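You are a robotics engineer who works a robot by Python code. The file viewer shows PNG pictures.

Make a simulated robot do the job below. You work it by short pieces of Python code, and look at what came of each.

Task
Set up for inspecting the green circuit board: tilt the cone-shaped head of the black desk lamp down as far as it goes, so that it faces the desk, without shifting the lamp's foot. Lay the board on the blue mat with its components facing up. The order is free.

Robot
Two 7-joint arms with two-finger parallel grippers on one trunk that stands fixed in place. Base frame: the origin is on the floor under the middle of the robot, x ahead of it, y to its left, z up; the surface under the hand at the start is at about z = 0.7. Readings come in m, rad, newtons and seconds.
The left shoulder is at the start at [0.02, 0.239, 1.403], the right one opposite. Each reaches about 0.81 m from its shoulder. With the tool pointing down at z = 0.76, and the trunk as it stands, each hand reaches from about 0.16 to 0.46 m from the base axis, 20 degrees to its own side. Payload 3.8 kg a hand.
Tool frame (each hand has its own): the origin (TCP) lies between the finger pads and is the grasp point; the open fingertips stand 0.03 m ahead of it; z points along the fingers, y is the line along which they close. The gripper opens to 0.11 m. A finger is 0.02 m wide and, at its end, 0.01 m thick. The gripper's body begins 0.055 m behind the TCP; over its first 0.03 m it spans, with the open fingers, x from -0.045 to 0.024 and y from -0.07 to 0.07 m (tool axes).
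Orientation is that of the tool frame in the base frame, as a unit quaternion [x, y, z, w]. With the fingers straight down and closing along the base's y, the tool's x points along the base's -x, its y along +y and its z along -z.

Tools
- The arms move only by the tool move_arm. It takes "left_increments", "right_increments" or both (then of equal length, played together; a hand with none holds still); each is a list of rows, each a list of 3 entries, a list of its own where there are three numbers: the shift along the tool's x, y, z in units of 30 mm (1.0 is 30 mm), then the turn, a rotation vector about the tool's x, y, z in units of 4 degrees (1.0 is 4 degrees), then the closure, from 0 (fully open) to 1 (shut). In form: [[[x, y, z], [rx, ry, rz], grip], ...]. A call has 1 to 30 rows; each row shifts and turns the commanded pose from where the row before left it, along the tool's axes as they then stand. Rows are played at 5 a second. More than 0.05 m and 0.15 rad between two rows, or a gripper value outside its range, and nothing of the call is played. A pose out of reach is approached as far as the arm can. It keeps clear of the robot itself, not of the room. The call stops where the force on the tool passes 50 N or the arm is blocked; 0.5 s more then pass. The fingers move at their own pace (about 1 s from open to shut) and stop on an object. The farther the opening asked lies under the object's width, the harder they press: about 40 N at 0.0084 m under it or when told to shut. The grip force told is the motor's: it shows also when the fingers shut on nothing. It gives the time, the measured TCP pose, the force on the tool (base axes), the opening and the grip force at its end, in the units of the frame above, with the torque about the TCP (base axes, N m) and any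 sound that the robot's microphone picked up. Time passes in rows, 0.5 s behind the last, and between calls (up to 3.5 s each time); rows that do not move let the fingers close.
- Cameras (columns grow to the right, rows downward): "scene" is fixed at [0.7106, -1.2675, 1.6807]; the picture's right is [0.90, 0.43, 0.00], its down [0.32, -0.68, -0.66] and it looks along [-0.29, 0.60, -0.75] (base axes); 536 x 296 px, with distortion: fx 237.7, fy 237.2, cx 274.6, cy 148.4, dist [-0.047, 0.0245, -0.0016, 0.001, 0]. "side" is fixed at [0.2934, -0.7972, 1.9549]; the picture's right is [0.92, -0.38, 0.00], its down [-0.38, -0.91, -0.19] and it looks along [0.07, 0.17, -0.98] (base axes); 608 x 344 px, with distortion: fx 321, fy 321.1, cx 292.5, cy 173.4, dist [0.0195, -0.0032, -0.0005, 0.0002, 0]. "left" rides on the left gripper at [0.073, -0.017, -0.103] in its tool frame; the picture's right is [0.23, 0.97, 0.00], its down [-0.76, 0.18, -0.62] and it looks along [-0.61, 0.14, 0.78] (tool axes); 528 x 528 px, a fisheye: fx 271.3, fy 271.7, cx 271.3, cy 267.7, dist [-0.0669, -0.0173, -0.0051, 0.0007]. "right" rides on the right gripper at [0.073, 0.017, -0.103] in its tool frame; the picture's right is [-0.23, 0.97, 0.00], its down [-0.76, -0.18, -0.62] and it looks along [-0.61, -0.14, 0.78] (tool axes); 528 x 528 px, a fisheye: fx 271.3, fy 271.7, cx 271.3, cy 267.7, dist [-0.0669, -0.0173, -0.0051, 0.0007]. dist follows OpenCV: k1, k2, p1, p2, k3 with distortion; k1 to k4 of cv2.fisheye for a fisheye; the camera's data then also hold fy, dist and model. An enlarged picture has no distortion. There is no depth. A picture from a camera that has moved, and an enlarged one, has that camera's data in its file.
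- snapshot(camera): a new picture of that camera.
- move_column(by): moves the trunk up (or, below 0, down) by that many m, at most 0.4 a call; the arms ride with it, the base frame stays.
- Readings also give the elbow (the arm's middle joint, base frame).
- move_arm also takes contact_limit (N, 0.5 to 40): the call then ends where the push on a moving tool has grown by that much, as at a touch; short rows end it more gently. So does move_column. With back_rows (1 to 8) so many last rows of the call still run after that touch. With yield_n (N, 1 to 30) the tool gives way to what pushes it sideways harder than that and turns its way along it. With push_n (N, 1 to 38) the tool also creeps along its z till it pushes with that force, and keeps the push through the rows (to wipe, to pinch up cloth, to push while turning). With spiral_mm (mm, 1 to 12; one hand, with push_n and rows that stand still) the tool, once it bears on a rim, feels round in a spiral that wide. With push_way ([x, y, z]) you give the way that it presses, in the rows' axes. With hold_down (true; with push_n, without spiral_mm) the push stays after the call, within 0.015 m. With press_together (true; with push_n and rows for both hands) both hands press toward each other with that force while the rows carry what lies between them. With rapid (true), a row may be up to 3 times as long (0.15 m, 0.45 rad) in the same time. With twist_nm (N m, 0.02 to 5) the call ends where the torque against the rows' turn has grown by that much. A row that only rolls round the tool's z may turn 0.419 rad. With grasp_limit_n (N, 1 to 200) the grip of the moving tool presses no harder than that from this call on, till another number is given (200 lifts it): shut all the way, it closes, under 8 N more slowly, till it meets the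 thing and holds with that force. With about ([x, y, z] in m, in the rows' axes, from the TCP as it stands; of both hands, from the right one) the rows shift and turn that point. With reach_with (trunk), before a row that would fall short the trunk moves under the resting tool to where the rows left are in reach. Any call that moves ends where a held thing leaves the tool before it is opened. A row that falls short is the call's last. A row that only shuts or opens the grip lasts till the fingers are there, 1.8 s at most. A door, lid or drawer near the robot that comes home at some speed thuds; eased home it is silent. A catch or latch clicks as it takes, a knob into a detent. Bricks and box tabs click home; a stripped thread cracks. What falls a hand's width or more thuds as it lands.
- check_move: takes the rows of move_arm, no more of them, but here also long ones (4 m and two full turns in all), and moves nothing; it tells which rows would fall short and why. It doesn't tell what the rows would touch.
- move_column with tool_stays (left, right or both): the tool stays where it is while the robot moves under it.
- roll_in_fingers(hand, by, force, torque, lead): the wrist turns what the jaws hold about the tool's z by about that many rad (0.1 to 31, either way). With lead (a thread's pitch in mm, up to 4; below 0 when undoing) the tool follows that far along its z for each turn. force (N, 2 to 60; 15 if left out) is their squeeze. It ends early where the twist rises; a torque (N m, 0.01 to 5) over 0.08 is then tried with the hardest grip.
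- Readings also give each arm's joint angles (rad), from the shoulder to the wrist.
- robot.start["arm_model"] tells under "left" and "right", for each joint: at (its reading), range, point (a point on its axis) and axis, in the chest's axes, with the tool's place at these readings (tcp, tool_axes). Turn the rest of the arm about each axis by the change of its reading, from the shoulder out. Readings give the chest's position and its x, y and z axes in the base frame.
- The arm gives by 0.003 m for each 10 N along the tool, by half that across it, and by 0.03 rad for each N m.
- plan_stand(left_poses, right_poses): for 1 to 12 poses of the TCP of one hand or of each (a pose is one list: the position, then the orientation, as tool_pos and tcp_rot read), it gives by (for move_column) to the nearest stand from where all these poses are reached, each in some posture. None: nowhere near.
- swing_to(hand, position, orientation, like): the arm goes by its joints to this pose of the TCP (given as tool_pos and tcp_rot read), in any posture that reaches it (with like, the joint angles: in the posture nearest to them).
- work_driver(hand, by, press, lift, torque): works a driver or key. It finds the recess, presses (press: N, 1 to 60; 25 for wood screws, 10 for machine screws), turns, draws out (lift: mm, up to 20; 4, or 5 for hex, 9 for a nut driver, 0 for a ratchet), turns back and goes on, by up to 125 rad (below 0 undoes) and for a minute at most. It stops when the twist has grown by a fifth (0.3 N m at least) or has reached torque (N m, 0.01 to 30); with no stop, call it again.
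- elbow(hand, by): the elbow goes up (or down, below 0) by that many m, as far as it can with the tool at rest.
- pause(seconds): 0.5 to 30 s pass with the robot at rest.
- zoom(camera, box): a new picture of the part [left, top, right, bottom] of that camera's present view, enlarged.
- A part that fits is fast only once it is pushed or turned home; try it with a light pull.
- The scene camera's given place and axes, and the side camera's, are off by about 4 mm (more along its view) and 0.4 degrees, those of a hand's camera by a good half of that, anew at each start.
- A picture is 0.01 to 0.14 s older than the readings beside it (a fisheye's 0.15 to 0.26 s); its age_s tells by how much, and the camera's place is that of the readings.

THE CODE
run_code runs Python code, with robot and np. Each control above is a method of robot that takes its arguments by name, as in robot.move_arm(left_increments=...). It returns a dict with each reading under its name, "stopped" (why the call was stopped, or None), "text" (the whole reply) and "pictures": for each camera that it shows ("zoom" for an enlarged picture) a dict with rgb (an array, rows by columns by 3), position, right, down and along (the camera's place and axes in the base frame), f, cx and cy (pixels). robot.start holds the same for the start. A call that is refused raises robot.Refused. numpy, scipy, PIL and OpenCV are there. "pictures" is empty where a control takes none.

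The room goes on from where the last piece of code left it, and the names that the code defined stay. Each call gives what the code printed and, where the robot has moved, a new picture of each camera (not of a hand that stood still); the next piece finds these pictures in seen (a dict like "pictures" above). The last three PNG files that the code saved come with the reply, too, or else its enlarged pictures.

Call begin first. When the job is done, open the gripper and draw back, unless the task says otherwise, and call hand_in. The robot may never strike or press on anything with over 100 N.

Request:
begin()

```text
The code runs in /workdir/runs/start0.
time: 0.0
left_tool_pos: [0.4805, -0.0824, 1.172]
left_tcp_rot: [-0.001, 1.0, 0.0, 0.0]
left_force: [-1.1, 0.7, -0.1]
left_moment: [-0.01, 0.02, -0.02]
left_grip_width: 0.1102
left_gripper_force: 0.0
left_joint angles: [1.613, -0.105, -1.789, 1.08, -1.428, 1.396, -1.972]
left_elbow: [0.3415, 0.1775, 1.4096]
right_tool_pos: [0.1677, -0.6853, 1.0719]
right_tcp_rot: [0.0, 1.0, 0.0, 0.0]
right_force: [0.5, 0.3, 0.3]
right_moment: [0.0, 0.04, -0.02]
right_grip_width: 0.1096
right_gripper_force: 0.0
right_joint angles: [-0.747, 0.963, 0.892, 1.518, 1.138, -1.59, -0.51]
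right_elbow: [-0.0794, -0.5177, 1.2678]
trunk travel left (down, up): [-0.499, 0.071]
chest position: [-0.0013, 0.0006, 1.4038]
chest axes: [[1.0, 0.0, 0.0], [0.0, 1.0, 0.0], [0.0, 0.0, 1.0]]
at 0 s; pictures: scene, right, left, side
```

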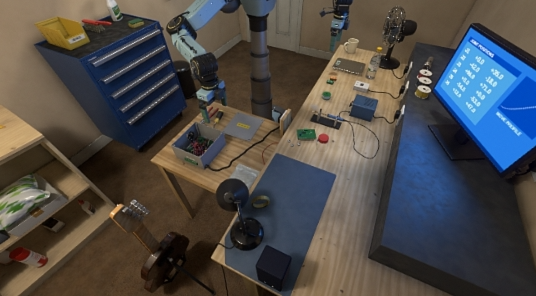

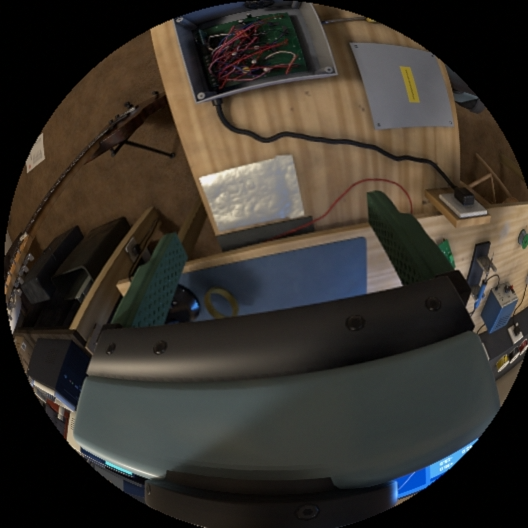

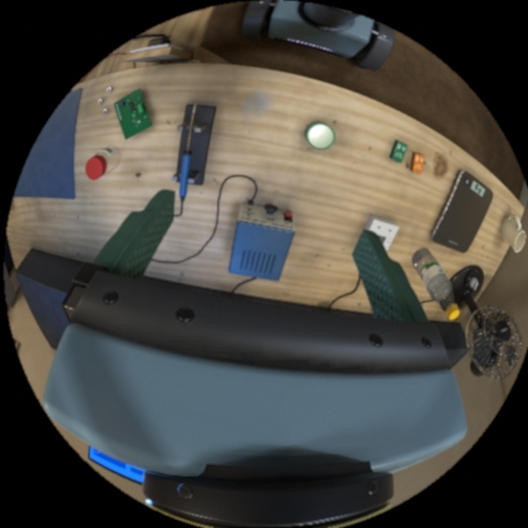

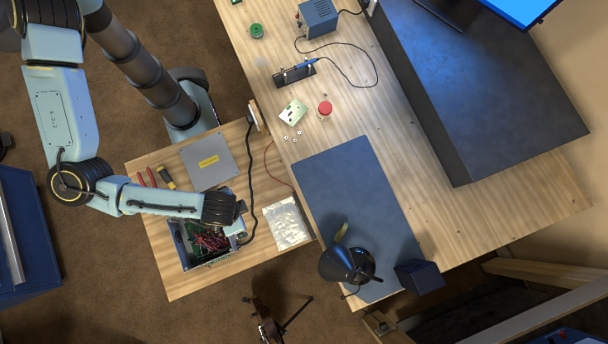

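```python
from PIL import Image
import os, json
print(robot.start.keys())
print(robot.start['arm_model'])
print({k:{kk:vv for kk,vv in v.items() if kk!='rgb'} for k,v in robot.start['pictures'].items()})
def sv(p,name):
    Image.fromarray(p['rgb']).save(name)
z1=robot.zoom(camera='scene',box=[200,165,310,275]); sv(z1['pictures']['zoom'],'z1.png')
z2=robot.zoom(camera='side',box=[305,205,415,315]); sv(z2['pictures']['zoom'],'z2.png')
z3=robot.zoom(camera='side',box=[260,80,345,165]); sv(z3['pictures']['zoom'],'z3.png')
print({kk:vv for kk,vv in z1['pictures']['zoom'].items() if kk!='rgb'}, z1['pictures']['zoom']['rgb'].shape)
```

```text
dict_keys(['stopped', 'text', 'time', 'left_tool_pos', 'left_tcp_rot', 'left_force', 'left_moment', 'left_grip_width', 'left_gripper_force', 'left_joint angles', 'left_elbow', 'right_tool_pos', 'right_tcp_rot', 'right_force', 'right_moment', 'right_grip_width', 'right_gripper_force', 'right_joint angles', 'right_elbow', 'trunk travel left (down, up)', 'chest position', 'chest axes', 'pictures', 'arm_model'])
{'left': {'at': [1.61286, -0.10472, -1.78861, 1.08071, -1.4275, 1.39557, -1.9724], 'range': [[-1.15192, 2.96706], [-0.40143, 2.56563], [-2.56563, 2.56563], [0.03491, 2.51327], [-2.86234, 2.86234], [-2.00713, 2.00713], [-3.00197, 3.00197]], 'point': [[0.02, 0.1698, 0.0], [0.02, 0.2388, 0.0], [0.1161, 0.2287, 0.004], [0.3376, 0.1764, 0.0069], [0.4016, 0.1009, -0.0055], [0.4796, -0.0824, -0.0409], [0.4796, -0.0824, -0.0959]], 'axis': [[0.0, -1.0, 0.0], [-0.042, 0.0, 0.9991], [-0.9936, 0.1045, -0.0418], [0.0636, 0.215, -0.9746], [-0.3858, 0.9059, 0.1747], [0.92, 0.3919, -0.0001], [0.0002, -0.0002, 1.0]], 'slides': [False, False, False, False, False, False, False], 'tcp': [0.4796, -0.0824, -0.2309], 'tool_axes': [[-1.0, -0.001, 0.0002],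 [-0.001, 1.0, 0.0002], [-0.0002, 0.0002, -1.0]]}, 'right': {'at': [-0.74718, 0.9636, 0.89099, 1.51791, 1.13726, -1.58999, -0.50876], 'range': [[-1.15192, 2.96706], [-0.40143, 2.56563], [-2.56563, 2.56563], [0.03491, 2.51327], [-2.86234, 2.86234], [-2.00713, 2.00713], [-3.00197, 3.00197]], 'point': [[0.02, -0.1698, 0.0], [0.02, -0.2388, 0.0], [-0.0175, -0.3182, -0.0405], [-0.0785, -0.5167, -0.1337], [-0.0082, -0.5866, -0.1443], [0.1685, -0.6851, -0.1405], [0.1685, -0.6851, -0.1955]], 'axis': [[0.0, -1.0, 0.0], [-0.7336, 0.0, 0.6796], [-0.3878, -0.8212, -0.4186], [-0.2197, -0.3587, 0.9072], [0.8734, -0.4866, 0.0192], [-0.4867, -0.8736, -0.0002], [0.0001, 0.0002, -1.0]], 'slides': [False, False, False, False, False, False, False], 'tcp': [0.1686, -0.685, -0.3305], 'tool_axes': [[-1.0, -0.0005, -0.0001], [-0.0005, 1.0, 0.0002], [0.0001, 0.0002, -1.0]]}}
{'scene': {'position': array([ 0.7106, -1.2675,  1.6807]), 'right': array([0.9027, 0.4302, 0.    ]), 'down': array([ 0.322 , -0.6756, -0.6633]), 'along': array([-0.2853,  0.5988, -0.7484]), 'f': 237.7, 'cx': 274.6, 'cy': 148.4, 'fy': 237.2, 'dist': array([-0.047 ,  0.0245, -0.0016,  0.001 ,  0.    ]), 'model': 'radial', 'age_s': 0.088}, 'right': {'position': array([ 0.0943, -0.6676,  1.1744]), 'right': array([2.282e-01, 9.736e-01, 3.000e-04]), 'down': array([ 0.7615, -0.1787,  0.6229]), 'along': array([ 0.6066, -0.1419, -0.7822]), 'f': 271.3, 'cx': 271.3, 'cy': 267.7, 'fy': 271.7, 'dist': array([-0.0669, -0.0173, -0.0051,  0.0007]), 'model': 'fisheye', 'age_s': 0.238}, 'left': {'position': array([ 0.4075, -0.0992,  1.2737]), 'right': array([-2.299e-01,  9.732e-01,  4.000e-04]), 'down': array([0.7617, 0.1796, 0.6226]), 'along': array([ 0.6058,  0.1434, -0.7826]), 'f': 271.3, 'cx': 271.3, 'cy': 267.7, 'fy': 271.7, 'dist': array([-0.0669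, -0.0173, -0.0051,  0.0007]), 'model': 'fisheye', 'age_s': 0.237}, 'side': {'position': array([ 0.2934, -0.7972,  1.9549]), 'right': array([ 0.9241, -0.3822,  0.    ]), 'down': array([-0.3755, -0.9079, -0.1861]), 'along': array([ 0.0711,  0.172 , -0.9825]), 'f': 321.0, 'cx': 292.5, 'cy': 173.4, 'fy': 321.1, 'dist': array([ 0.0195, -0.0032, -0.0005,  0.0002,  0.    ]), 'model': 'radial', 'age_s': 0.078}}
{'position': array([ 0.7106, -1.2675,  1.6807]), 'right': array([0.9027, 0.4302, 0.    ]), 'down': array([ 0.322 , -0.6756, -0.6633]), 'along': array([-0.2853,  0.5988, -0.7484]), 'f': 619.8, 'cx': 320.2, 'cy': -43.4, 'age_s': 0.088} (294, 536, 3)
at 0 s; pictures: z1.png, z2.png, z3.png
```

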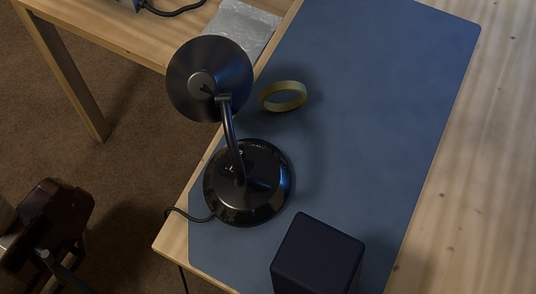

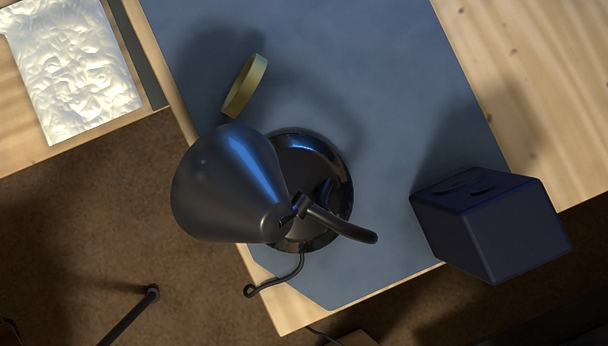

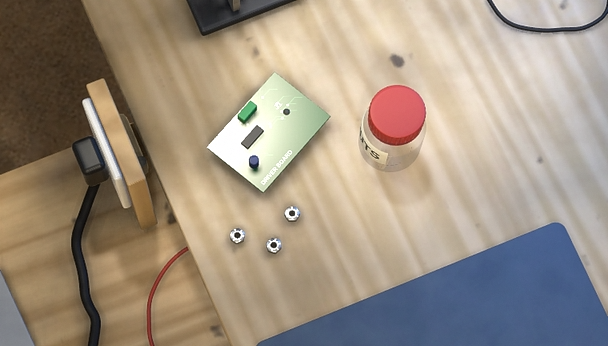

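```python
import cv2
from scipy.spatial.transform import Rotation as R
def ray(p,u,v):
    m=p.get('model')
    fx=p['f']; fy=p.get('fy',fx)
    K=np.array([[fx,0,p['cx']],[0,fy,p['cy']],[0,0,1.]])
    pt=np.array([[[u,v]]],float)
    if m=='fisheye':
        xd=(u-p['cx'])/fx; yd=(v-p['cy'])/fy
        td=np.hypot(xd,yd); k=p['dist']; t=td
        for i in range(30):
            f=t*(1+k[0]*t**2+k[1]*t**4+k[2]*t**6+k[3]*t**8)-td
            df=1+3*k[0]*t**2+5*k[1]*t**4+7*k[2]*t**6+9*k[3]*t**8
            t-=f/df
        s=np.sin(t)/max(td,1e-9)
        d=np.array([xd*s,yd*s,np.cos(t)])
    elif m=='radial':
        x,y=cv2.undistortPoints(pt,K,np.array(p['dist']))[0,0]
        d=np.array([x,y,1.])
    else:
        d=np.array([(u-p['cx'])/fx,(v-p['cy'])/fy,1.])
    w=d[0]*np.array(p['right'])+d[1]*np.array(p['down'])+d[2]*np.array(p['along'])
    return np.array(p['position'],float), w/np.linalg.norm(w)
def proj(p,X):
    X=np.array(X,float)-p['position']
    c=np.array([X@p['right'],X@p['down'],X@p['along']])
    fx=p['f']; fy=p.get('fy',fx); m=p.get('model')
    if m=='fisheye':
        r=np.hypot(c[0],c[1]); t=np.arctan2(r,c[2]); k=p['dist']
        td=t*(1+k[0]*t**2+k[1]*t**4+k[2]*t**6+k[3]*t**8)
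        return np.array([p['cx']+fx*td*c[0]/r,p['cy']+fy*td*c[1]/r])
    x,y=c[0]/c[2],c[1]/c[2]
    if m=='radial':
        k1,k2,p1,p2,k3=p['dist']; r2=x*x+y*y; g=1+k1*r2+k2*r2**2+k3*r2**3
        x,y=x*g+2*p1*x*y+p2*(r2+2*x*x), y*g+p1*(r2+2*y*y)+2*p2*x*y
    return np.array([p['cx']+fx*x,p['cy']+fy*y])
def onz(p,u,v,z):
    o,d=ray(p,u,v); return o+d*(z-o[2])/d[2]
def tri(obs):
    A=np.zeros((3,3)); b=np.zeros(3); rs=[]
    for p,u,v in obs:
        o,d=ray(p,u,v); M=np.eye(3)-np.outer(d,d); A+=M; b+=M@o; rs.append((o,M))
    X=np.linalg.solve(A,b)
    return X,[round(float(np.linalg.norm(M@(X-o))),4) for o,M in rs]
np.set_printoptions(precision=4,suppress=True)
def Z(cam,box,name=None):
    p=robot.zoom(camera=cam,box=[int(b) for b in box])['pictures']['zoom']
    if name: sv(p,name)
    return p
S1=z1['pictures']['zoom'];S2=z2['pictures']['zoom'];S3=z3['pictures']['zoom']
L_sc=Z('scene',[200,172,280,258],'a.png')
L_si=Z('side',[312,235,395,300],'b.png')
B_sc=Z('scene',[285,118,345,152],'c.png')
```

```text
at 0 s; pictures: a.png, b.png, c.png
```

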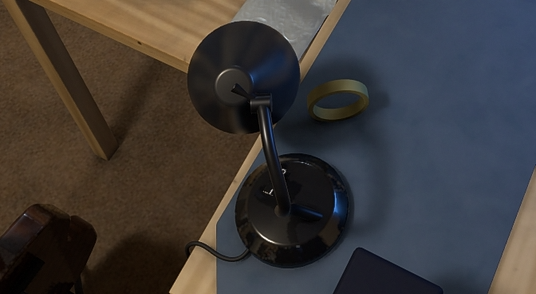

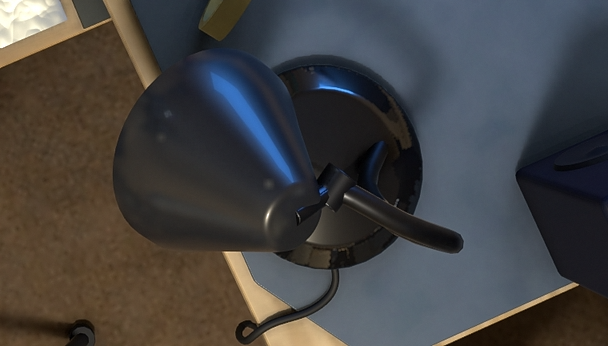

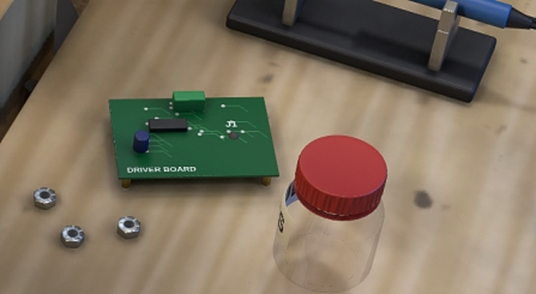

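```python
cs=[((118,179),(263,193)),((279,176),(331,117)),((264,97),(275,72)),((109,98),(207,147))]
BC=[]
for a,b in cs:
    X,e=tri([(B_sc,*a),(S3,*b)]); BC.append(X); print(X,e)
BC=np.array(BC); print(BC.mean(0),[np.linalg.norm(BC[i]-BC[(i+1)%4]) for i in range(4)])
print('nuts',tri([(B_sc,44,196),(S3,237,235)]),tri([(B_sc,72,235),(S3,274,245)]),tri([(B_sc,129,226),(S3,292,213)]))
print('cap',tri([(B_sc,342,167),(S3,397,111)]))
print('hinge',tri([(L_sc,262,102),(L_si,335,186)]))
print('head back',tri([(L_sc,233,86),(L_si,297,217)]))
print('stem base',tri([(L_sc,284,210),(L_si,366,180)]))
print('cord',tri([(L_sc,190,246),(L_si,243,328)]))
print('tape',tri([(S1,283,95),(S2,245,85)]))
sc=robot.start['pictures']['scene']; si=robot.start['pictures']['side']
print('mat corners',tri([(sc,277,153),(si,292,165)]),tri([(sc,336,176),(si,366,135)]))
for uv in [(292,165),(366,135),(372,305),(420,280)]: print(onz(si,*uv,0.70))
```

```text
[ 0.4461 -0.4249  0.7721] [0.0017, 0.0017]
[ 0.5351 -0.3795  0.7721] [0.0017, 0.0017]
[ 0.5034 -0.3166  0.772 ] [0.0016, 0.0016]
[ 0.4144 -0.3627  0.7741] [0.0013, 0.0013]
[ 0.4748 -0.3709  0.7726] [np.float64(0.09998176186668985), np.float64(0.07048930481479294), np.float64(0.10026989396757835), np.float64(0.0698236126763293)]
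nuts (array([ 0.4083, -0.4519,  0.7653]), [0.0018, 0.0018]) (array([ 0.4367, -0.4744,  0.7654]), [0.002, 0.002]) (array([ 0.4648, -0.4514,  0.764 ]), [0.0019, 0.0019])
cap (array([ 0.5787, -0.4205,  0.8375]), [0.0022, 0.0022])
hinge (array([ 0.4343, -0.9686,  0.9717]), [0.0018, 0.0018])
head back (array([ 0.406 , -0.9727,  0.9883]), [0.002, 0.002])
stem base (array([ 0.4709, -1.0034,  0.822 ]), [0.0085, 0.0085])
cord (array([ 0.3704, -1.0679,  0.75  ]), [0.0035, 0.0035])
tape (array([ 0.4523, -0.8564,  0.8104]), [0.002, 0.002])
mat corners (array([ 0.3886, -0.5601,  0.7694]), [0.0015, 0.0015]) (array([ 0.6981, -0.5586,  0.757 ]), [0.0037, 0.0037])
[ 0.3954 -0.5452  0.7   ]
[ 0.721 -0.545  0.7  ]
[ 0.4661 -1.1446  0.7   ]
[ 0.6687 -1.1328  0.7   ]
at 0 s; pictures: none, as the robot has not moved
```

```python
state={'r':robot.start}
G={'left':0.0,'right':0.0}
def upd(r):
    state['r']=r; return r
def pose(h):
    r=state['r']; return np.array(r[h+'_tool_pos'],float), R.from_quat(r[h+'_tcp_rot'])
def frame(z,xhint=None,yhint=None):
    z=np.array(z,float); z/=np.linalg.norm(z)
    if xhint is not None:
        x=np.array(xhint,float); x-=z*(x@z); x/=np.linalg.norm(x); y=np.cross(z,x)
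    else:
        y=np.array(yhint,float); y-=z*(y@z); y/=np.linalg.norm(y); x=np.cross(y,z)
    return R.from_matrix(np.c_[x,y,z])
def rows_path(p0,r0,wps,grip):
    rows=[]; p,r=p0,r0
    for (pn,rn) in wps:
        d=r.inv().apply(np.array(pn)-p)/0.03; w=np.degrees((r.inv()*rn).as_rotvec())/4
        rows.append([d.tolist(),w.tolist(),float(grip)]); p,r=np.array(pn),rn
    return rows
def interp(p0,r0,p1,r1,step=0.025,astep=0.09,n=None):
    p1=np.array(p1,float); rv=(r0.inv()*r1).as_rotvec()
    if n is None: n=max(1,int(np.ceil(max(np.linalg.norm(p1-p0)/step,np.linalg.norm(rv)/astep))))
    return [(p0+(p1-p0)*(i+1)/n, r0*R.from_rotvec(rv*(i+1)/n)) for i in range(n)]
def show(r,h='right'):
    print('stop:',r['stopped'],'| t',r.get('time'),'pos',np.array(r[h+'_tool_pos']),'rot',np.array(r[h+'_tcp_rot']),'F',r[h+'_force'],'M',r[h+'_moment'],'w',r[h+'_grip_width'],'gf',r[h+'_gripper_force'],'elbow',r[h+'_elbow'],'q',r[h+'_joint angles'],'chest',r['chest position'])
    for l in r['text'].split('\n'):
        if not l.startswith(('left_','right_','time','chest','trunk travel')): print('   >',l)
def goto(h,p1,r1=None,grip=None,step=0.025,astep=0.09,quiet=False,**kw):
    p0,r0=pose(h)
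    if r1 is None: r1=r0
    if grip is not None: G[h]=grip
    rows=rows_path(p0,r0,interp(p0,r0,p1,r1,step,astep),G[h])
    for i in range(0,len(rows),30):
        r=upd(robot.move_arm(**{h+'_increments':rows[i:i+30]},**kw))
        if r['stopped']: break
    if not quiet or r['stopped']: show(r,h)
    return r
def chk(h,wps,n=8):
    p0,r0=pose(h); allw=[]; p,r=p0,r0
    for (p1,r1) in wps:
        allw+=interp(p,r,p1,r1,n=n); p,r=allw[-1]
    c=robot.check_move(**{h+'_increments':rows_path(p0,r0,allw,G[h])}); print(c['text']); return c
Rv=frame([0.55,-0.6,-0.55],xhint=[0,0,-1])
print(Rv.as_matrix())
c=chk('right',[([0.20,-0.72,1.08],Rv)])
print(c.keys())
```

```text
[[-0.3783  0.7372  0.5599]
 [ 0.4127  0.6757 -0.6108]
 [-0.8286  0.     -0.5599]]
every row is in reach
dict_keys(['stopped', 'text', 'every row is in reach', 'pictures'])
at 0 s; pictures: scene, side
```

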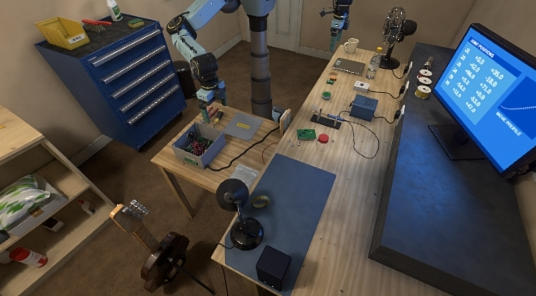

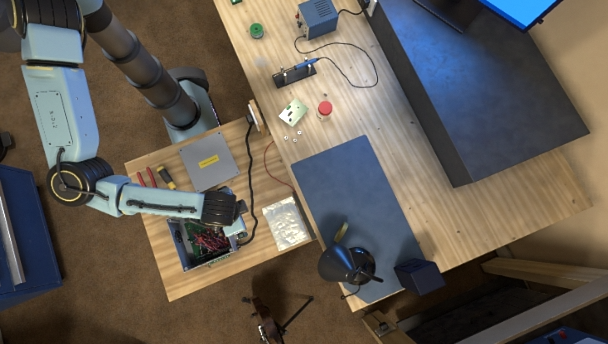

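```python
r=goto('right',[0.20,-0.72,1.08],Rv)
p=robot.snapshot(camera='right')['pictures']['right']
uv=proj(p,[0.41,-0.96,0.90]); print(uv,p['position'])
V1=Z('right',[uv[0]-110,max(0,uv[1]-110),uv[0]+110,uv[1]+110],'a.png')
```

```text
stop: None | t 3.3 pos [ 0.2017 -0.7187  1.081 ] rot [ 0.357  0.807 -0.189  0.431] F [-0.3, -0.3, -0.4] M [0.02, -0.04, 0.02] w 0.1096 gf 0.1 elbow [-0.0916, -0.3779, 1.1328] q [-0.44, 0.358, 1.059, 1.808, 0.579, -0.86, 0.002] chest [-0.0013, 0.0009, 1.4038]
   > right joints allow a turn about the tool's z of: [6.109, -4.189]
[270.5548 146.0877] [ 0.1272 -0.6138  1.0773]
at 3 s; pictures: scene, right, side, a.png
```

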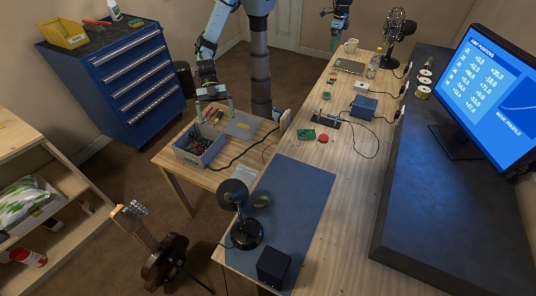

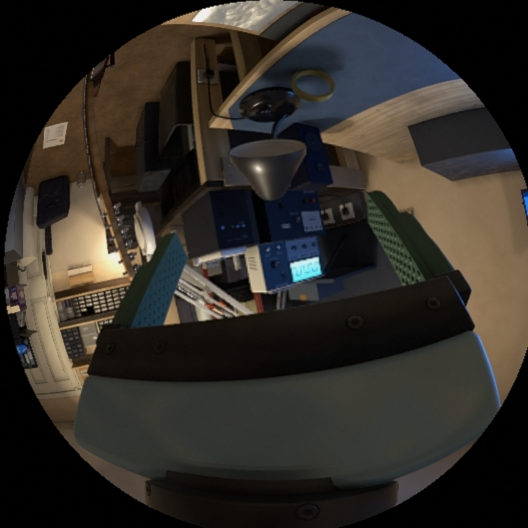

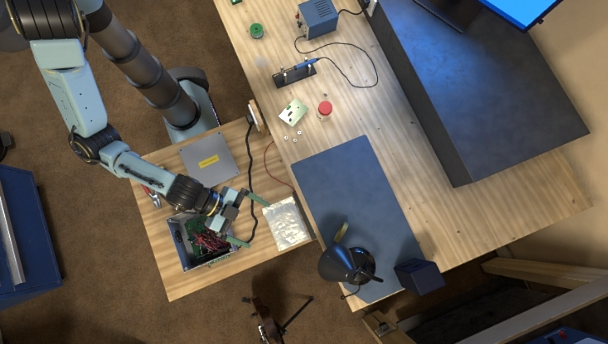

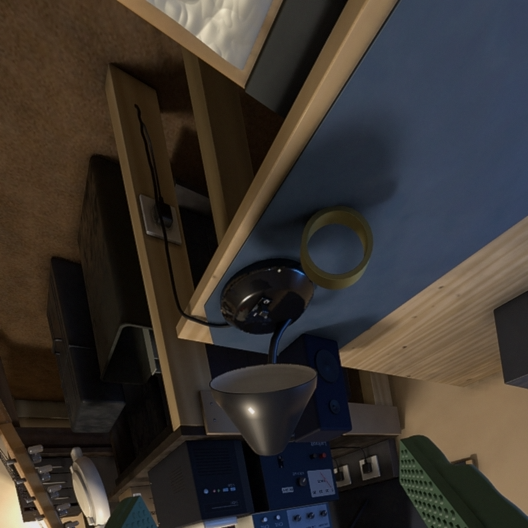

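```python
uv=proj(p,[0.40,-0.96,0.90])
V1b=Z('right',[uv[0]-62,uv[1]-68,uv[0]+62,uv[1]+56])
Image.fromarray(V1b['rgb'][::-1,::-1]).save('v1.png')
Rv2=frame([0.0,-0.9,-0.35],xhint=[0,0,-1])
c=chk('right',[([0.48,-0.68,1.07],Rv2)])
Rv3=frame([0.3,-0.9,-0.3],xhint=[0,0,-1])
c=chk('right',[([0.50,-0.66,1.07],Rv3)])
```

```text
every row is in reach
every row is in reach
at 3 s; pictures: scene, side, v1.png
```

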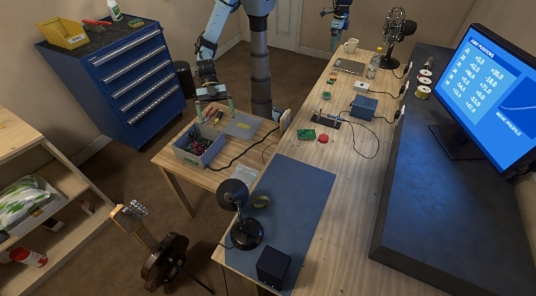

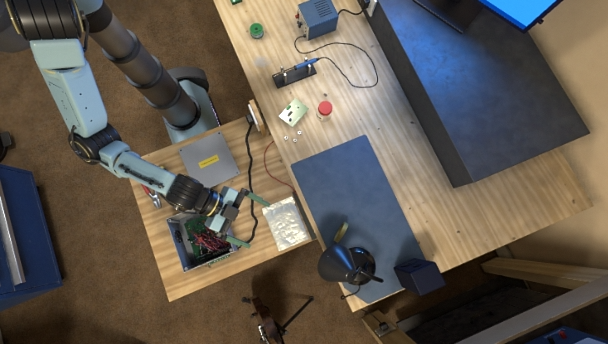

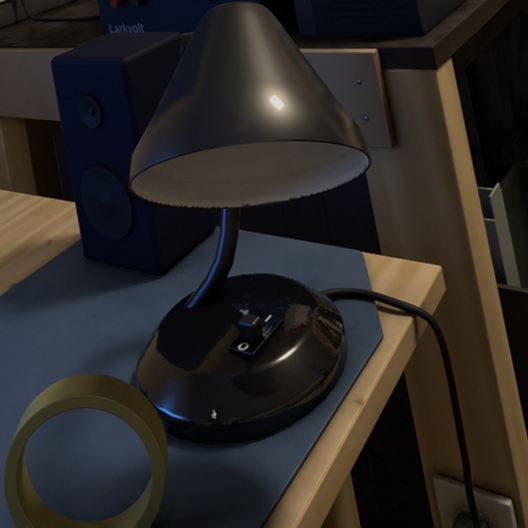

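```python
r=goto('right',[0.52,-0.68,1.07],frame([0.05,-0.9,-0.3],xhint=[0,0,-1]))
p=robot.snapshot(camera='right')['pictures']['right']
uv=proj(p,[0.42,-0.96,0.90]); print(uv,p['position'])
V2=Z('right',[uv[0]-80,max(0,uv[1]-80),uv[0]+80,uv[1]+80])
Image.fromarray(V2['rgb'][::-1,::-1]).save('v2.png')
```

```text
stop: None | t 7.2 pos [ 0.5209 -0.6781  1.069 ] rot [ 0.555  0.593 -0.401  0.424] F [-0.3, -0.2, -0.8] M [-0.03, 0.01, -0.01] w 0.1096 gf 0.1 elbow [0.2648, -0.357, 1.2283] q [0.874, 0.328, 0.597, 0.424, -1.62, -0.916, 1.63] chest [-0.0012, 0.0009, 1.4038]
   > right joints allow a turn about the tool's z of: [1.222, -4.538]
[187.7732 115.6629] [ 0.5287 -0.5582  1.0308]
at 7 s; pictures: scene, right, side, v2.png
```

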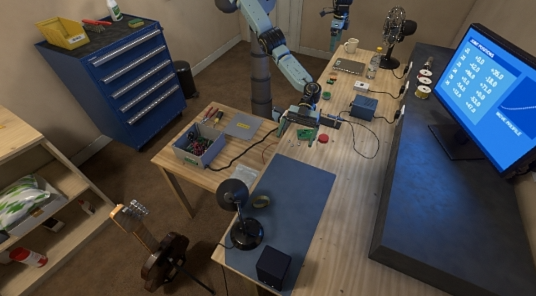

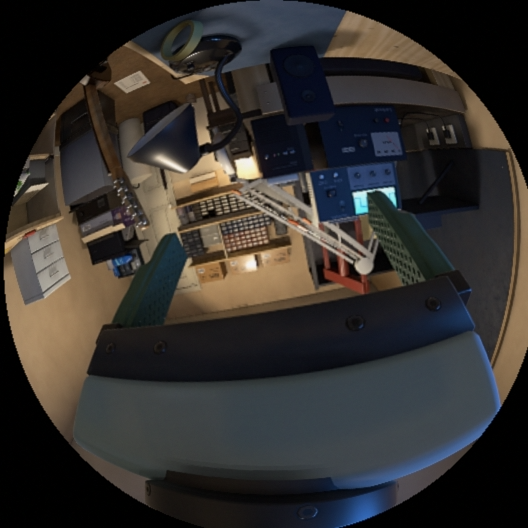

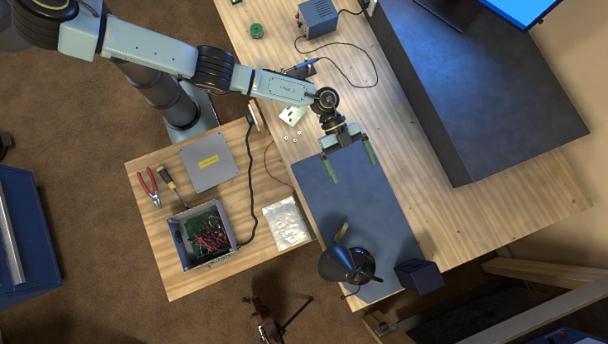

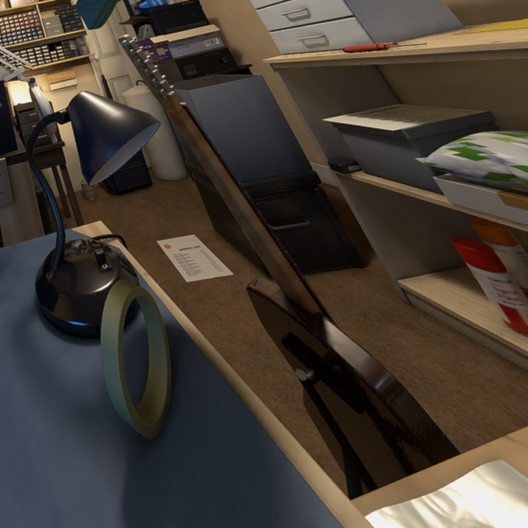

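```python
CAM={'right':np.array([0.073,0.017,-0.103]),'left':np.array([0.073,-0.017,-0.103])}
def aim(h,campos,target,xhint=(0,0,-1),dirtool=(-0.33,-0.08,0.94)):
    # tool pose such that target lies along dirtool from the camera
    d=np.array(target,float)-campos; d/=np.linalg.norm(d)
    a=np.array(dirtool,float); a/=np.linalg.norm(a)
    F1=frame(d,xhint=xhint); F0=frame(a,xhint=[1,0,0]); Rr=F1*F0.inv()
    return np.array(campos)-Rr.apply(CAM[h]),Rr
for cp in ([0.56,-0.62,1.0],[0.58,-0.64,1.0],[0.54,-0.60,0.99]):
    P,Rr=aim('right',np.array(cp),[0.42,-0.96,0.94]); print(P,Rr.as_matrix()[:,2]); chk('right',[(P,Rr)],n=4)
```

```text
[ 0.5043 -0.7337  1.0144] [-0.2548 -0.8416 -0.4762]
right hand would fall short: row 1, 2, 3, 4 (row 1: the arm is stretched; short by 0.016 m and 0.087 rad; no clear posture reaches the last pose from here; with reach_with the robot looks for a place from which the rows are in reach)
[ 0.5161 -0.7494  1.0138] [-0.3146 -0.8189 -0.48  ]
right hand would fall short: row 1, 2, 3, 4 (row 1: the arm is stretched; short by 0.02 m and 0.105 rad; no clear posture reaches the last pose from here; with reach_with the robot looks for a place from which the rows are in reach)
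[ 0.4924 -0.7168  1.0083] [-0.2008 -0.8707 -0.449 ]
right hand would fall short: row 1, 2, 3, 4 (row 1: the arm is stretched; short by 0.013 m and 0.052 rad; the last pose is in reach with the trunk moved by -0.15 m; with reach_with the robot looks for a place from which the rows are in reach)
at 7 s; pictures: scene, side
```

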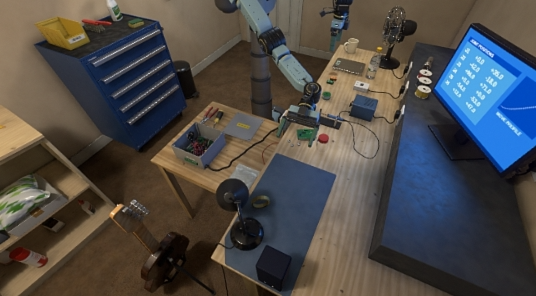

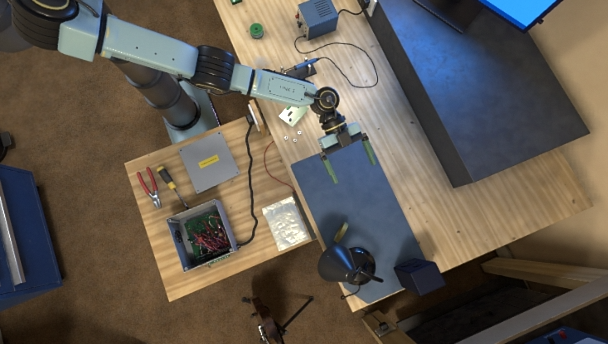

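```python
pl,rl=pose('left')
c=chk('left',[([0.36,0.18,1.25],rl)])
if c.get('every row is in reach') is not None or 'every row' in c['text']:
    r=goto('left',[0.36,0.18,1.25],rl,step=0.035)
    r=upd(robot.move_column(by=-0.2,tool_stays='both')); show(r,'right'); show(r,'left')
```

```text
every row is in reach
stop: None | t 9.6 pos [0.3589 0.1813 1.2502] rot [0. 1. 0. 0.] F [-0.1, -0.3, -0.2] M [-0.01, 0.0, 0.01] w 0.1102 gf 0.0 elbow [0.2475, 0.4584, 1.4639] q [1.871, 0.833, -1.792, 2.159, -1.403, 1.463, -1.847] chest [0.0002, -0.0011, 1.4032]
   > left joints allow a turn about the tool's z of: [1.047, -4.887]
stop: None | t 13.2 pos [ 0.5204 -0.6803  1.0683] rot [ 0.555  0.593 -0.401  0.424] F [0.0, -0.3, -0.1] M [-0.02, 0.0, -0.01] w 0.1096 gf 0.1 elbow [0.2952, -0.3117, 1.0493] q [0.984, 0.161, 0.726, 1.1, -1.401, -0.997, 0.831] chest [0.0002, 0.0002, 1.2034]
stop: None | t 13.2 pos [0.3601 0.1811 1.2509] rot [0. 1. 0. 0.] F [0.0, -0.3, 0.4] M [0.01, -0.01, -0.05] w 0.1102 gf 0.1 elbow [0.2289, 0.4352, 1.3541] q [2.19, 0.742, -1.581, 1.859, -1.004, 1.82, -1.953] chest [0.0002, 0.0002, 1.2034]
at 13 s; pictures: scene, left, side
```

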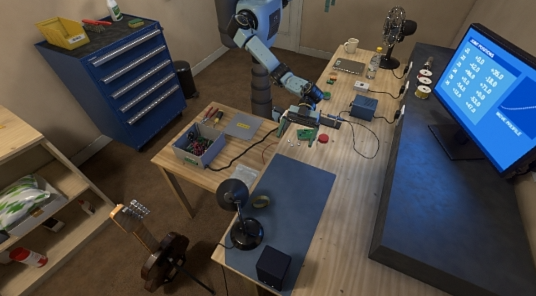

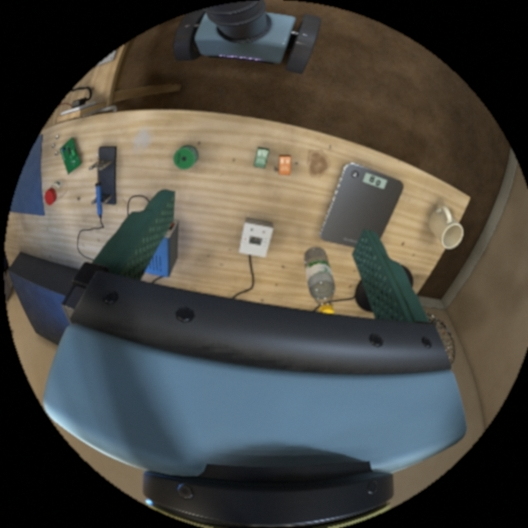

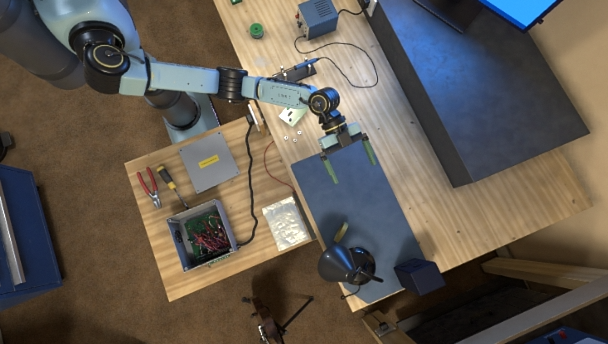

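```python
P,Rr=aim('right',np.array([0.56,-0.63,1.0]),[0.42,-0.96,0.93]); c=chk('right',[(P,Rr)],n=4)
if 'every row' in c['text']:
    r=goto('right',P,Rr)
    p=robot.snapshot(camera='right')['pictures']['right']
    uv=proj(p,[0.42,-0.96,0.89]); print(uv,p['position'])
    V3=Z('right',[uv[0]-85,max(0,uv[1]-80),uv[0]+85,uv[1]+90])
    Image.fromarray(V3['rgb'][::-1,::-1]).save('v3.png')
    uv=proj(p,[0.41,-0.95,0.94])
    V3b=Z('right',[uv[0]-52,max(0,uv[1]-52),uv[0]+52,uv[1]+52])
    Image.fromarray(V3b['rgb'][::-1,::-1]).save('v3b.png')
```

```text
right hand would fall short: row 4 (row 4: the arm is stretched; short by 0.019 m and 0.105 rad; no clear posture reaches the last pose from here; it does with the tool turned by [-0.105, -0.244, 0.454] rad about the base axes; with reach_with the robot looks for a place from which the rows are in reach)
at 13 s; pictures: scene, side
```

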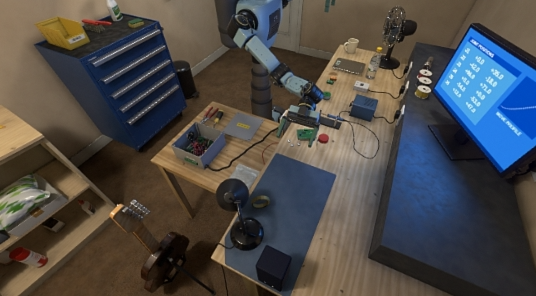

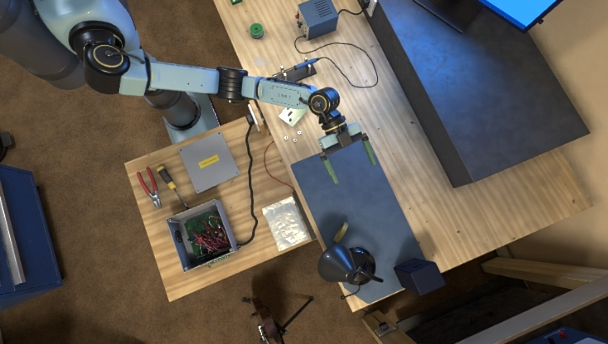

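```python
for cp,xh in (([0.60,-0.64,1.0],(1,0,-0.3)),([0.58,-0.62,1.0],(1,0,-0.5)),([0.55,-0.60,1.0],(1,0,-1))):
    P,Rr=aim('right',np.array(cp),[0.42,-0.96,0.93],xhint=xh); print(P,Rr.as_matrix()[:,2]); c=chk('right',[(P,Rr)],n=6)
    if 'every row' in c['text']: break
if 'every row' in c['text']:
    r=goto('right',P,Rr)
    p=robot.snapshot(camera='right')['pictures']['right']
    uv=proj(p,[0.42,-0.96,0.89]); print(uv,p['position'])
    V3=Z('right',[uv[0]-85,max(0,uv[1]-85),uv[0]+85,uv[1]+85],'v3.png')
    uv=proj(p,[0.41,-0.95,0.94])
    V3b=Z('right',[uv[0]-52,max(0,uv[1]-52),uv[0]+52,uv[1]+52],'v3b.png')
```

```text
[ 0.5101 -0.7287  0.9835] [-0.1557 -0.9604 -0.231 ]
right hand would fall short: row 6 (row 6: the arm is stretched; short by 0.007 m and 0.105 rad; the last pose is in reach with the trunk moved by -0.05 m; with reach_with the robot looks for a place from which the rows are in reach)
[ 0.4975 -0.7164  0.9889] [-0.0928 -0.9572 -0.274 ]
every row is in reach
stop: None | t 16.9 pos [ 0.4955 -0.7146  0.9891] rot [ 0.783  0.145 -0.17   0.58 ] F [-0.6, -0.4, -0.8] M [0.02, 0.0, -0.04] w 0.1096 gf 0.2 elbow [0.2787, -0.3544, 1.0403] q [0.932, 0.305, 0.677, 0.752, -1.571, -1.045, 2.402] chest [0.0001, 0.0002, 1.2034]
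   > right joints allow a turn about the tool's z of: [0.524, -5.411]
[243.9978 169.5798] [ 0.5787 -0.6198  0.9991]
at 17 s; pictures: scene, right, side, v3.png, v3b.png
```

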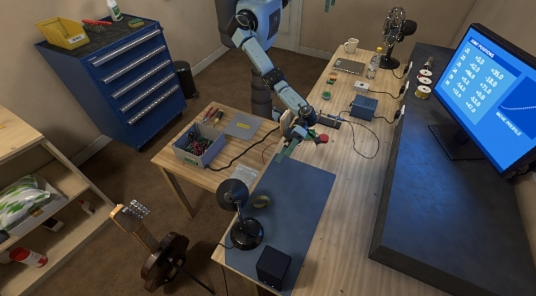

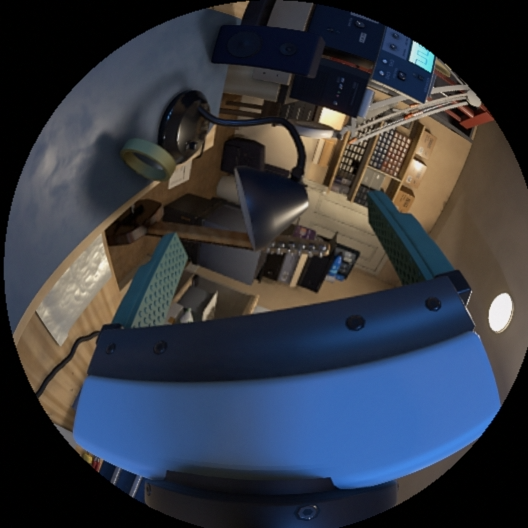

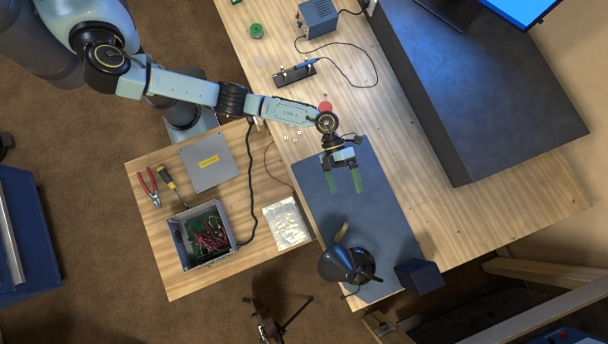

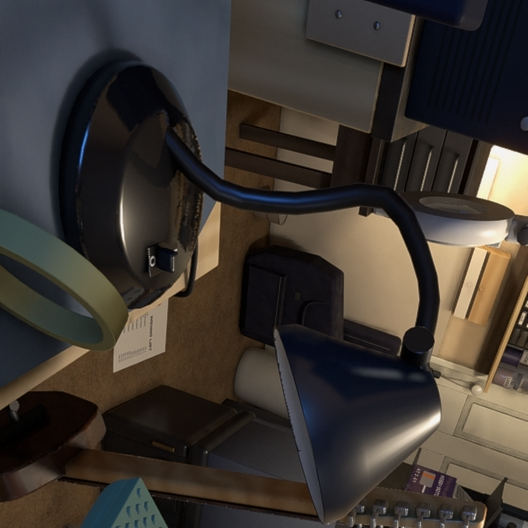

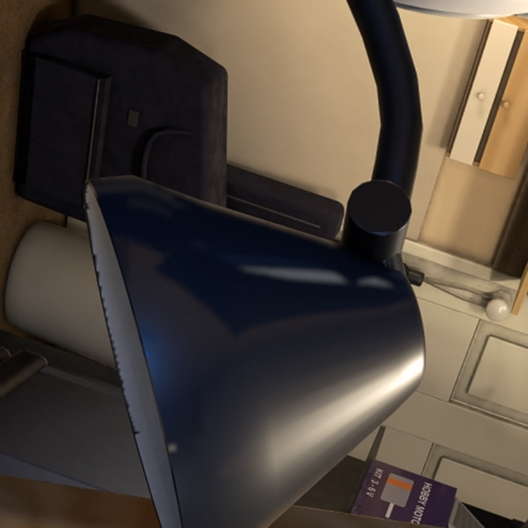

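```python
from scipy.optimize import least_squares
fl=lambda pts:[(527-u,527-v) for u,v in pts]
rimobs=[(V1b,fl([(131,181),(150,168),(200,150),(250,143),(300,141),(350,146),(371,160),(360,175),(320,192),(250,205),(200,208),(150,203),(133,192)])),
 (V3,[(276,330),(281,380),(292,430),(308,490),(322,521),(315,470),(303,410),(290,360)]),
 (L_sc,[(188,77),(244,21),(300,77),(244,134),(204,37),(284,37),(204,117)]),
 (L_si,[(113,170),(125,115),(150,78),(195,52),(125,218)])]
def circ(c,a,r,n=360):
    a=np.array(a,float)/np.linalg.norm(a); e1=np.cross(a,[0.3,0.5,0.1]); e1/=np.linalg.norm(e1); e2=np.cross(a,e1)
    t=np.linspace(0,2*np.pi,n)[:,None]; return np.array(c)+r*(np.cos(t)*e1+np.sin(t)*e2)
def axv(az,tl): return np.array([np.sin(tl)*np.cos(az),np.sin(tl)*np.sin(az),-np.cos(tl)])
def raydist(P,o,d):
    v=P-o; w=v-np.outer(v@d,d); return np.linalg.norm(w,axis=1).min()
def fitrim(obs,x0,fix_r=None):
    rr=[ray(p,u,v) for p,pts in obs for u,v in pts]
    def f(x):
        P=circ(x[:3],axv(x[3],x[4]),fix_r or x[5],2000); return [raydist(P,o,d) for o,d in rr]
    s=least_squares(f,x0,diff_step=1e-3); return s.x,np.array(s.fun)
x,res=fitrim(rimobs,[0.37,-0.93,0.92,2.2,0.6,0.065]); print(x,np.degrees(x[3:5]),res)
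rim0=x.copy()
print('hinge near face',tri([(V3b,381,207),(V3,419,340),(L_sc,272,102),(L_si,343,172)]))
print('hinge mid',tri([(V3b,376,226),(L_sc,262,102),(L_si,335,186)]))
def overlay(p,curves,name,rot=0):
    im=p['rgb'].copy()
    im=np.clip(255*(im/255.)**0.7,0,255).astype(np.uint8)
    for C,col in curves:
        for X in C:
            u,v=proj(p,X); cv2.circle(im,(int(round(u)),int(round(v))),1,col,-1)
    im=np.rot90(im,rot)
    if name: Image.fromarray(im).save(name)
    return im
C=circ(x[:3],axv(x[3],x[4]),x[5],60)
A=np.array([x[:3]-axv(x[3],x[4])*t for t in np.arange(0,0.121,0.01)])
overlay(V3,[(C,(255,0,0)),(A,(0,255,0))],'a.png',1); overlay(L_si,[(C,(255,0,0)),(A,(0,255,0))],'b.png'); overlay(L_sc,[(C,(255,0,0)),(A,(0,255,0))],'c.png');
```

```text
[ 0.3771 -0.9271  0.9162  2.2058  0.6024  0.0609] [126.3839  34.5173] [0.0049 0.0051 0.0046 0.0026 0.0008 0.0005 0.0017 0.0021 0.0007 0.0025
 0.0044 0.006  0.0006 0.0033 0.007  0.0076 0.007  0.0034 0.0005 0.0005
 0.0002 0.0001 0.0014 0.0003 0.0016 0.0006 0.0014 0.0002 0.0021 0.0008
 0.0001 0.0005 0.0023]
hinge near face (array([ 0.4411, -0.9629,  0.9656]), [0.0007, 0.001, 0.0014, 0.0027])
hinge mid (array([ 0.4334, -0.9679,  0.9664]), [0.0016, 0.0024, 0.003])
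at 17 s; pictures: a.png, b.png, c.png
```

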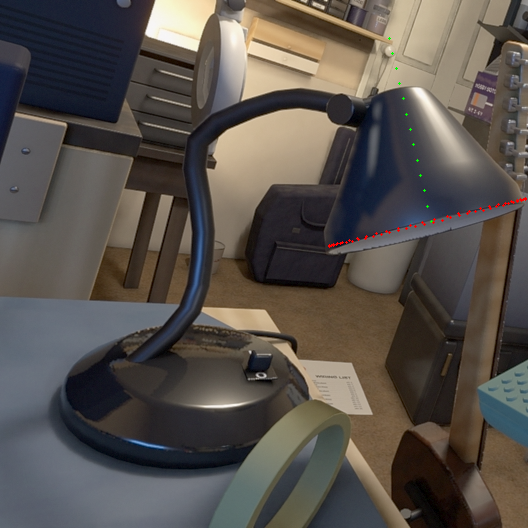

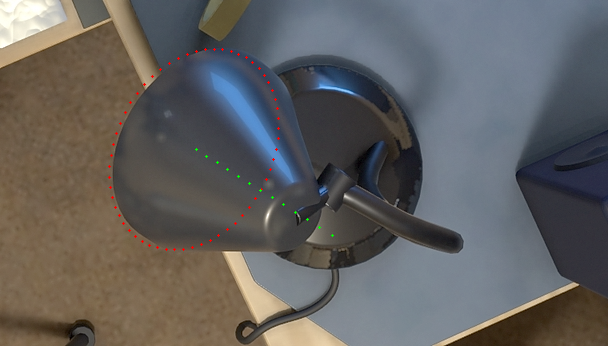

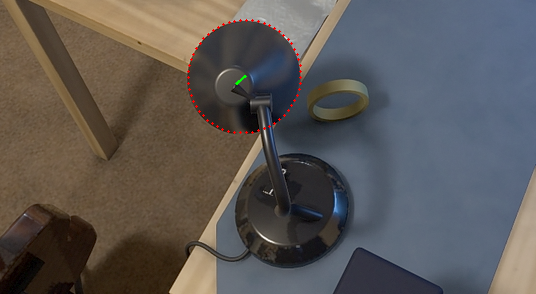

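```python
for t0 in (0.7,0.8,0.9):
  for az in (2.0,2.3):
    x,res=fitrim(rimobs,[0.375,-0.925,0.92,az,t0,0.06]); print(x,np.degrees(x[3:5]),np.sqrt((res**2).mean()))
x,res=fitrim(rimobs[:2],[0.375,-0.925,0.92,2.2,0.8,0.06]); print('hand only',x,np.degrees(x[3:5]),np.sqrt((res**2).mean()))
```

```text
[ 0.3771 -0.9274  0.9168  2.0812  0.6279  0.0608] [119.2417  35.977 ] 0.0026170755134191036
[ 0.3772 -0.9271  0.9162  2.2141  0.6005  0.0609] [126.8614  34.4034] 0.0032339055393097215
[ 0.3768 -0.9272  0.9165  2.0976  0.6347  0.0607] [120.1814  36.3646] 0.0026287277288462784
[ 0.3773 -0.9275  0.9166  2.0824  0.6279  0.0609] [119.3101  35.9776] 0.002614324671890597
[ 0.3769 -0.9271  0.9159  2.0933  0.6279  0.0608] [119.9393  35.9787] 0.0026237651021973176
[ 0.3772 -0.9275  0.9166  2.0847  0.627   0.0609] [119.4448  35.9217] 0.002614467614070144
hand only [ 0.3732 -0.9234  0.9182  2.0907  0.6256  0.0614] [119.787   35.8415] 0.002773968612517477
at 17 s; pictures: none, as the robot has not moved
```

```python
x,res=fitrim(rimobs,[0.375,-0.925,0.92,2.0,0.8,0.06]); rim0=x.copy(); print(res)
C=circ(x[:3],axv(x[3],x[4]),x[5],60)
A=np.array([x[:3]-axv(x[3],x[4])*t for t in np.arange(0,0.101,0.01)])
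overlay(V3,[(C,(255,0,0)),(A,(0,255,0))],'a.png',1); overlay(V1b,[(C,(255,0,0)),(A,(0,255,0))],'b.png',2); overlay(V2,[(C,(255,0,0)),(A,(0,255,0))],'c.png',2);
```

```text
[0.0016 0.0014 0.0016 0.0009 0.0006 0.0011 0.001  0.0015 0.0027 0.0036
 0.0035 0.0029 0.002  0.0038 0.0048 0.0049 0.005  0.0028 0.004  0.0039
 0.0033 0.0003 0.0014 0.0003 0.0023 0.0004 0.0009 0.001  0.0026 0.0003
 0.0021 0.0019 0.0032]
at 17 s; pictures: a.png, b.png, c.png
```

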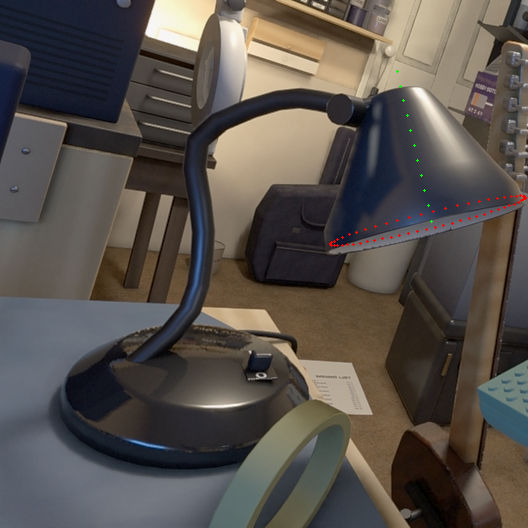

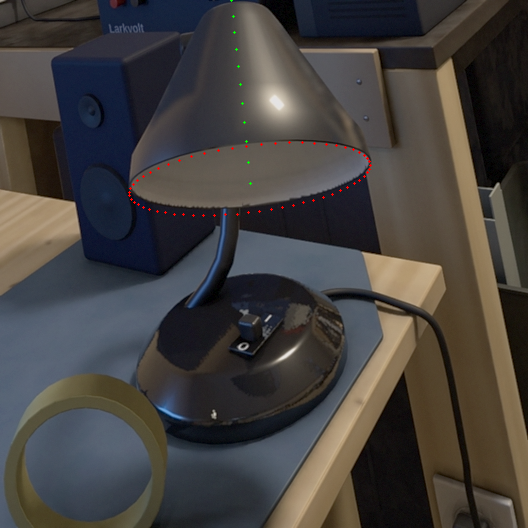

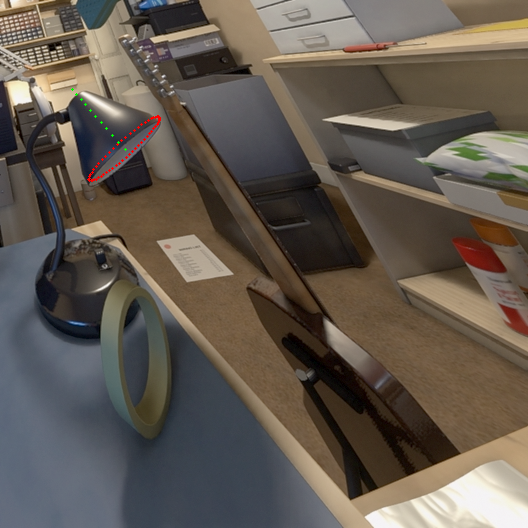

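```python
# foot outline
fobs=[(L_sc,[(235,211),(293,268),(351,211),(252,252),(334,252),(334,170)]),(L_si,[(423,165),(323,55),(395,88),(395,238),(330,269)]),]
rr=[ray(p,u,v) for p,pts in fobs for u,v in pts]
def f(x):
    P=circ(x[:3],[0,0,1],x[3],2000); return [raydist(P,o,d) for o,d in rr]
s=least_squares(f,[0.44,-0.98,0.775,0.07],diff_step=1e-3); print('foot',s.x,s.fun); foot0=s.x
az=np.radians(122.5)
fw=np.array([np.cos(az),np.sin(az),0]); hx=np.array([np.sin(az),-np.cos(az),0]); up=np.array([0,0,1.])
H=np.array([0.434,-0.968,0.967])
def lampc(X): d=np.array(X)-H; return np.array([d@fw,d@hx,d[2]])
def lampw(f_,l_,u_): return H+f_*fw+l_*hx+u_*up
print('foot in lamp coords',lampc(foot0[:3]),'rim',lampc(rim0[:3]))
def headpt(tilt,a_,n_,lat=-0.026):
    t=np.radians(tilt); return lampw(a_*np.sin(t)+n_*np.cos(t),lat,-a_*np.cos(t)+n_*np.sin(t))
def pushR(pitch):
    t=np.radians(pitch); return frame(-fw*np.cos(t)-up*np.sin(t),xhint=[0,0,-1])
poses=[]
for tilt,pitch in ((50,40),(36,40),(18,30),(0,20),(-15,15)):
    Rr=pushR(pitch); tip=headpt(tilt,0.066,0.078); P=tip-Rr.apply([0.008,0,0.03]); print(tilt,tip,P); poses.append(list(P)+list(Rr.as_quat()))
print(robot.plan_stand(right_poses=poses)['text'])
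print(robot.plan_stand(right_poses=poses[:4])['text'])
```

```text
foot [ 0.4611 -0.9858  0.7702  0.0679] [0.0022 0.0008 0.0037 0.0006 0.0002 0.0051 0.0011 0.0036 0.0044 0.0005
 0.0011]
foot in lamp coords [-0.0295  0.0133 -0.1968] rim [ 0.0651 -0.0263 -0.0505]
50 [ 0.358  -0.897   0.9843] [ 0.3484 -0.882   1.0097]
36 [ 0.3573 -0.896   0.9595] [ 0.3477 -0.881   0.9849]
18 [ 0.3613 -0.9022  0.9283] [ 0.3494 -0.8837  0.9503]
0 [ 0.3702 -0.9162  0.901 ] [ 0.3565 -0.8947  0.9188]
-15 [ 0.3808 -0.9328  0.8831] [ 0.3663 -0.9101  0.8986]
by: -0.2
by: -0.1
at 17 s; pictures: scene, side
```

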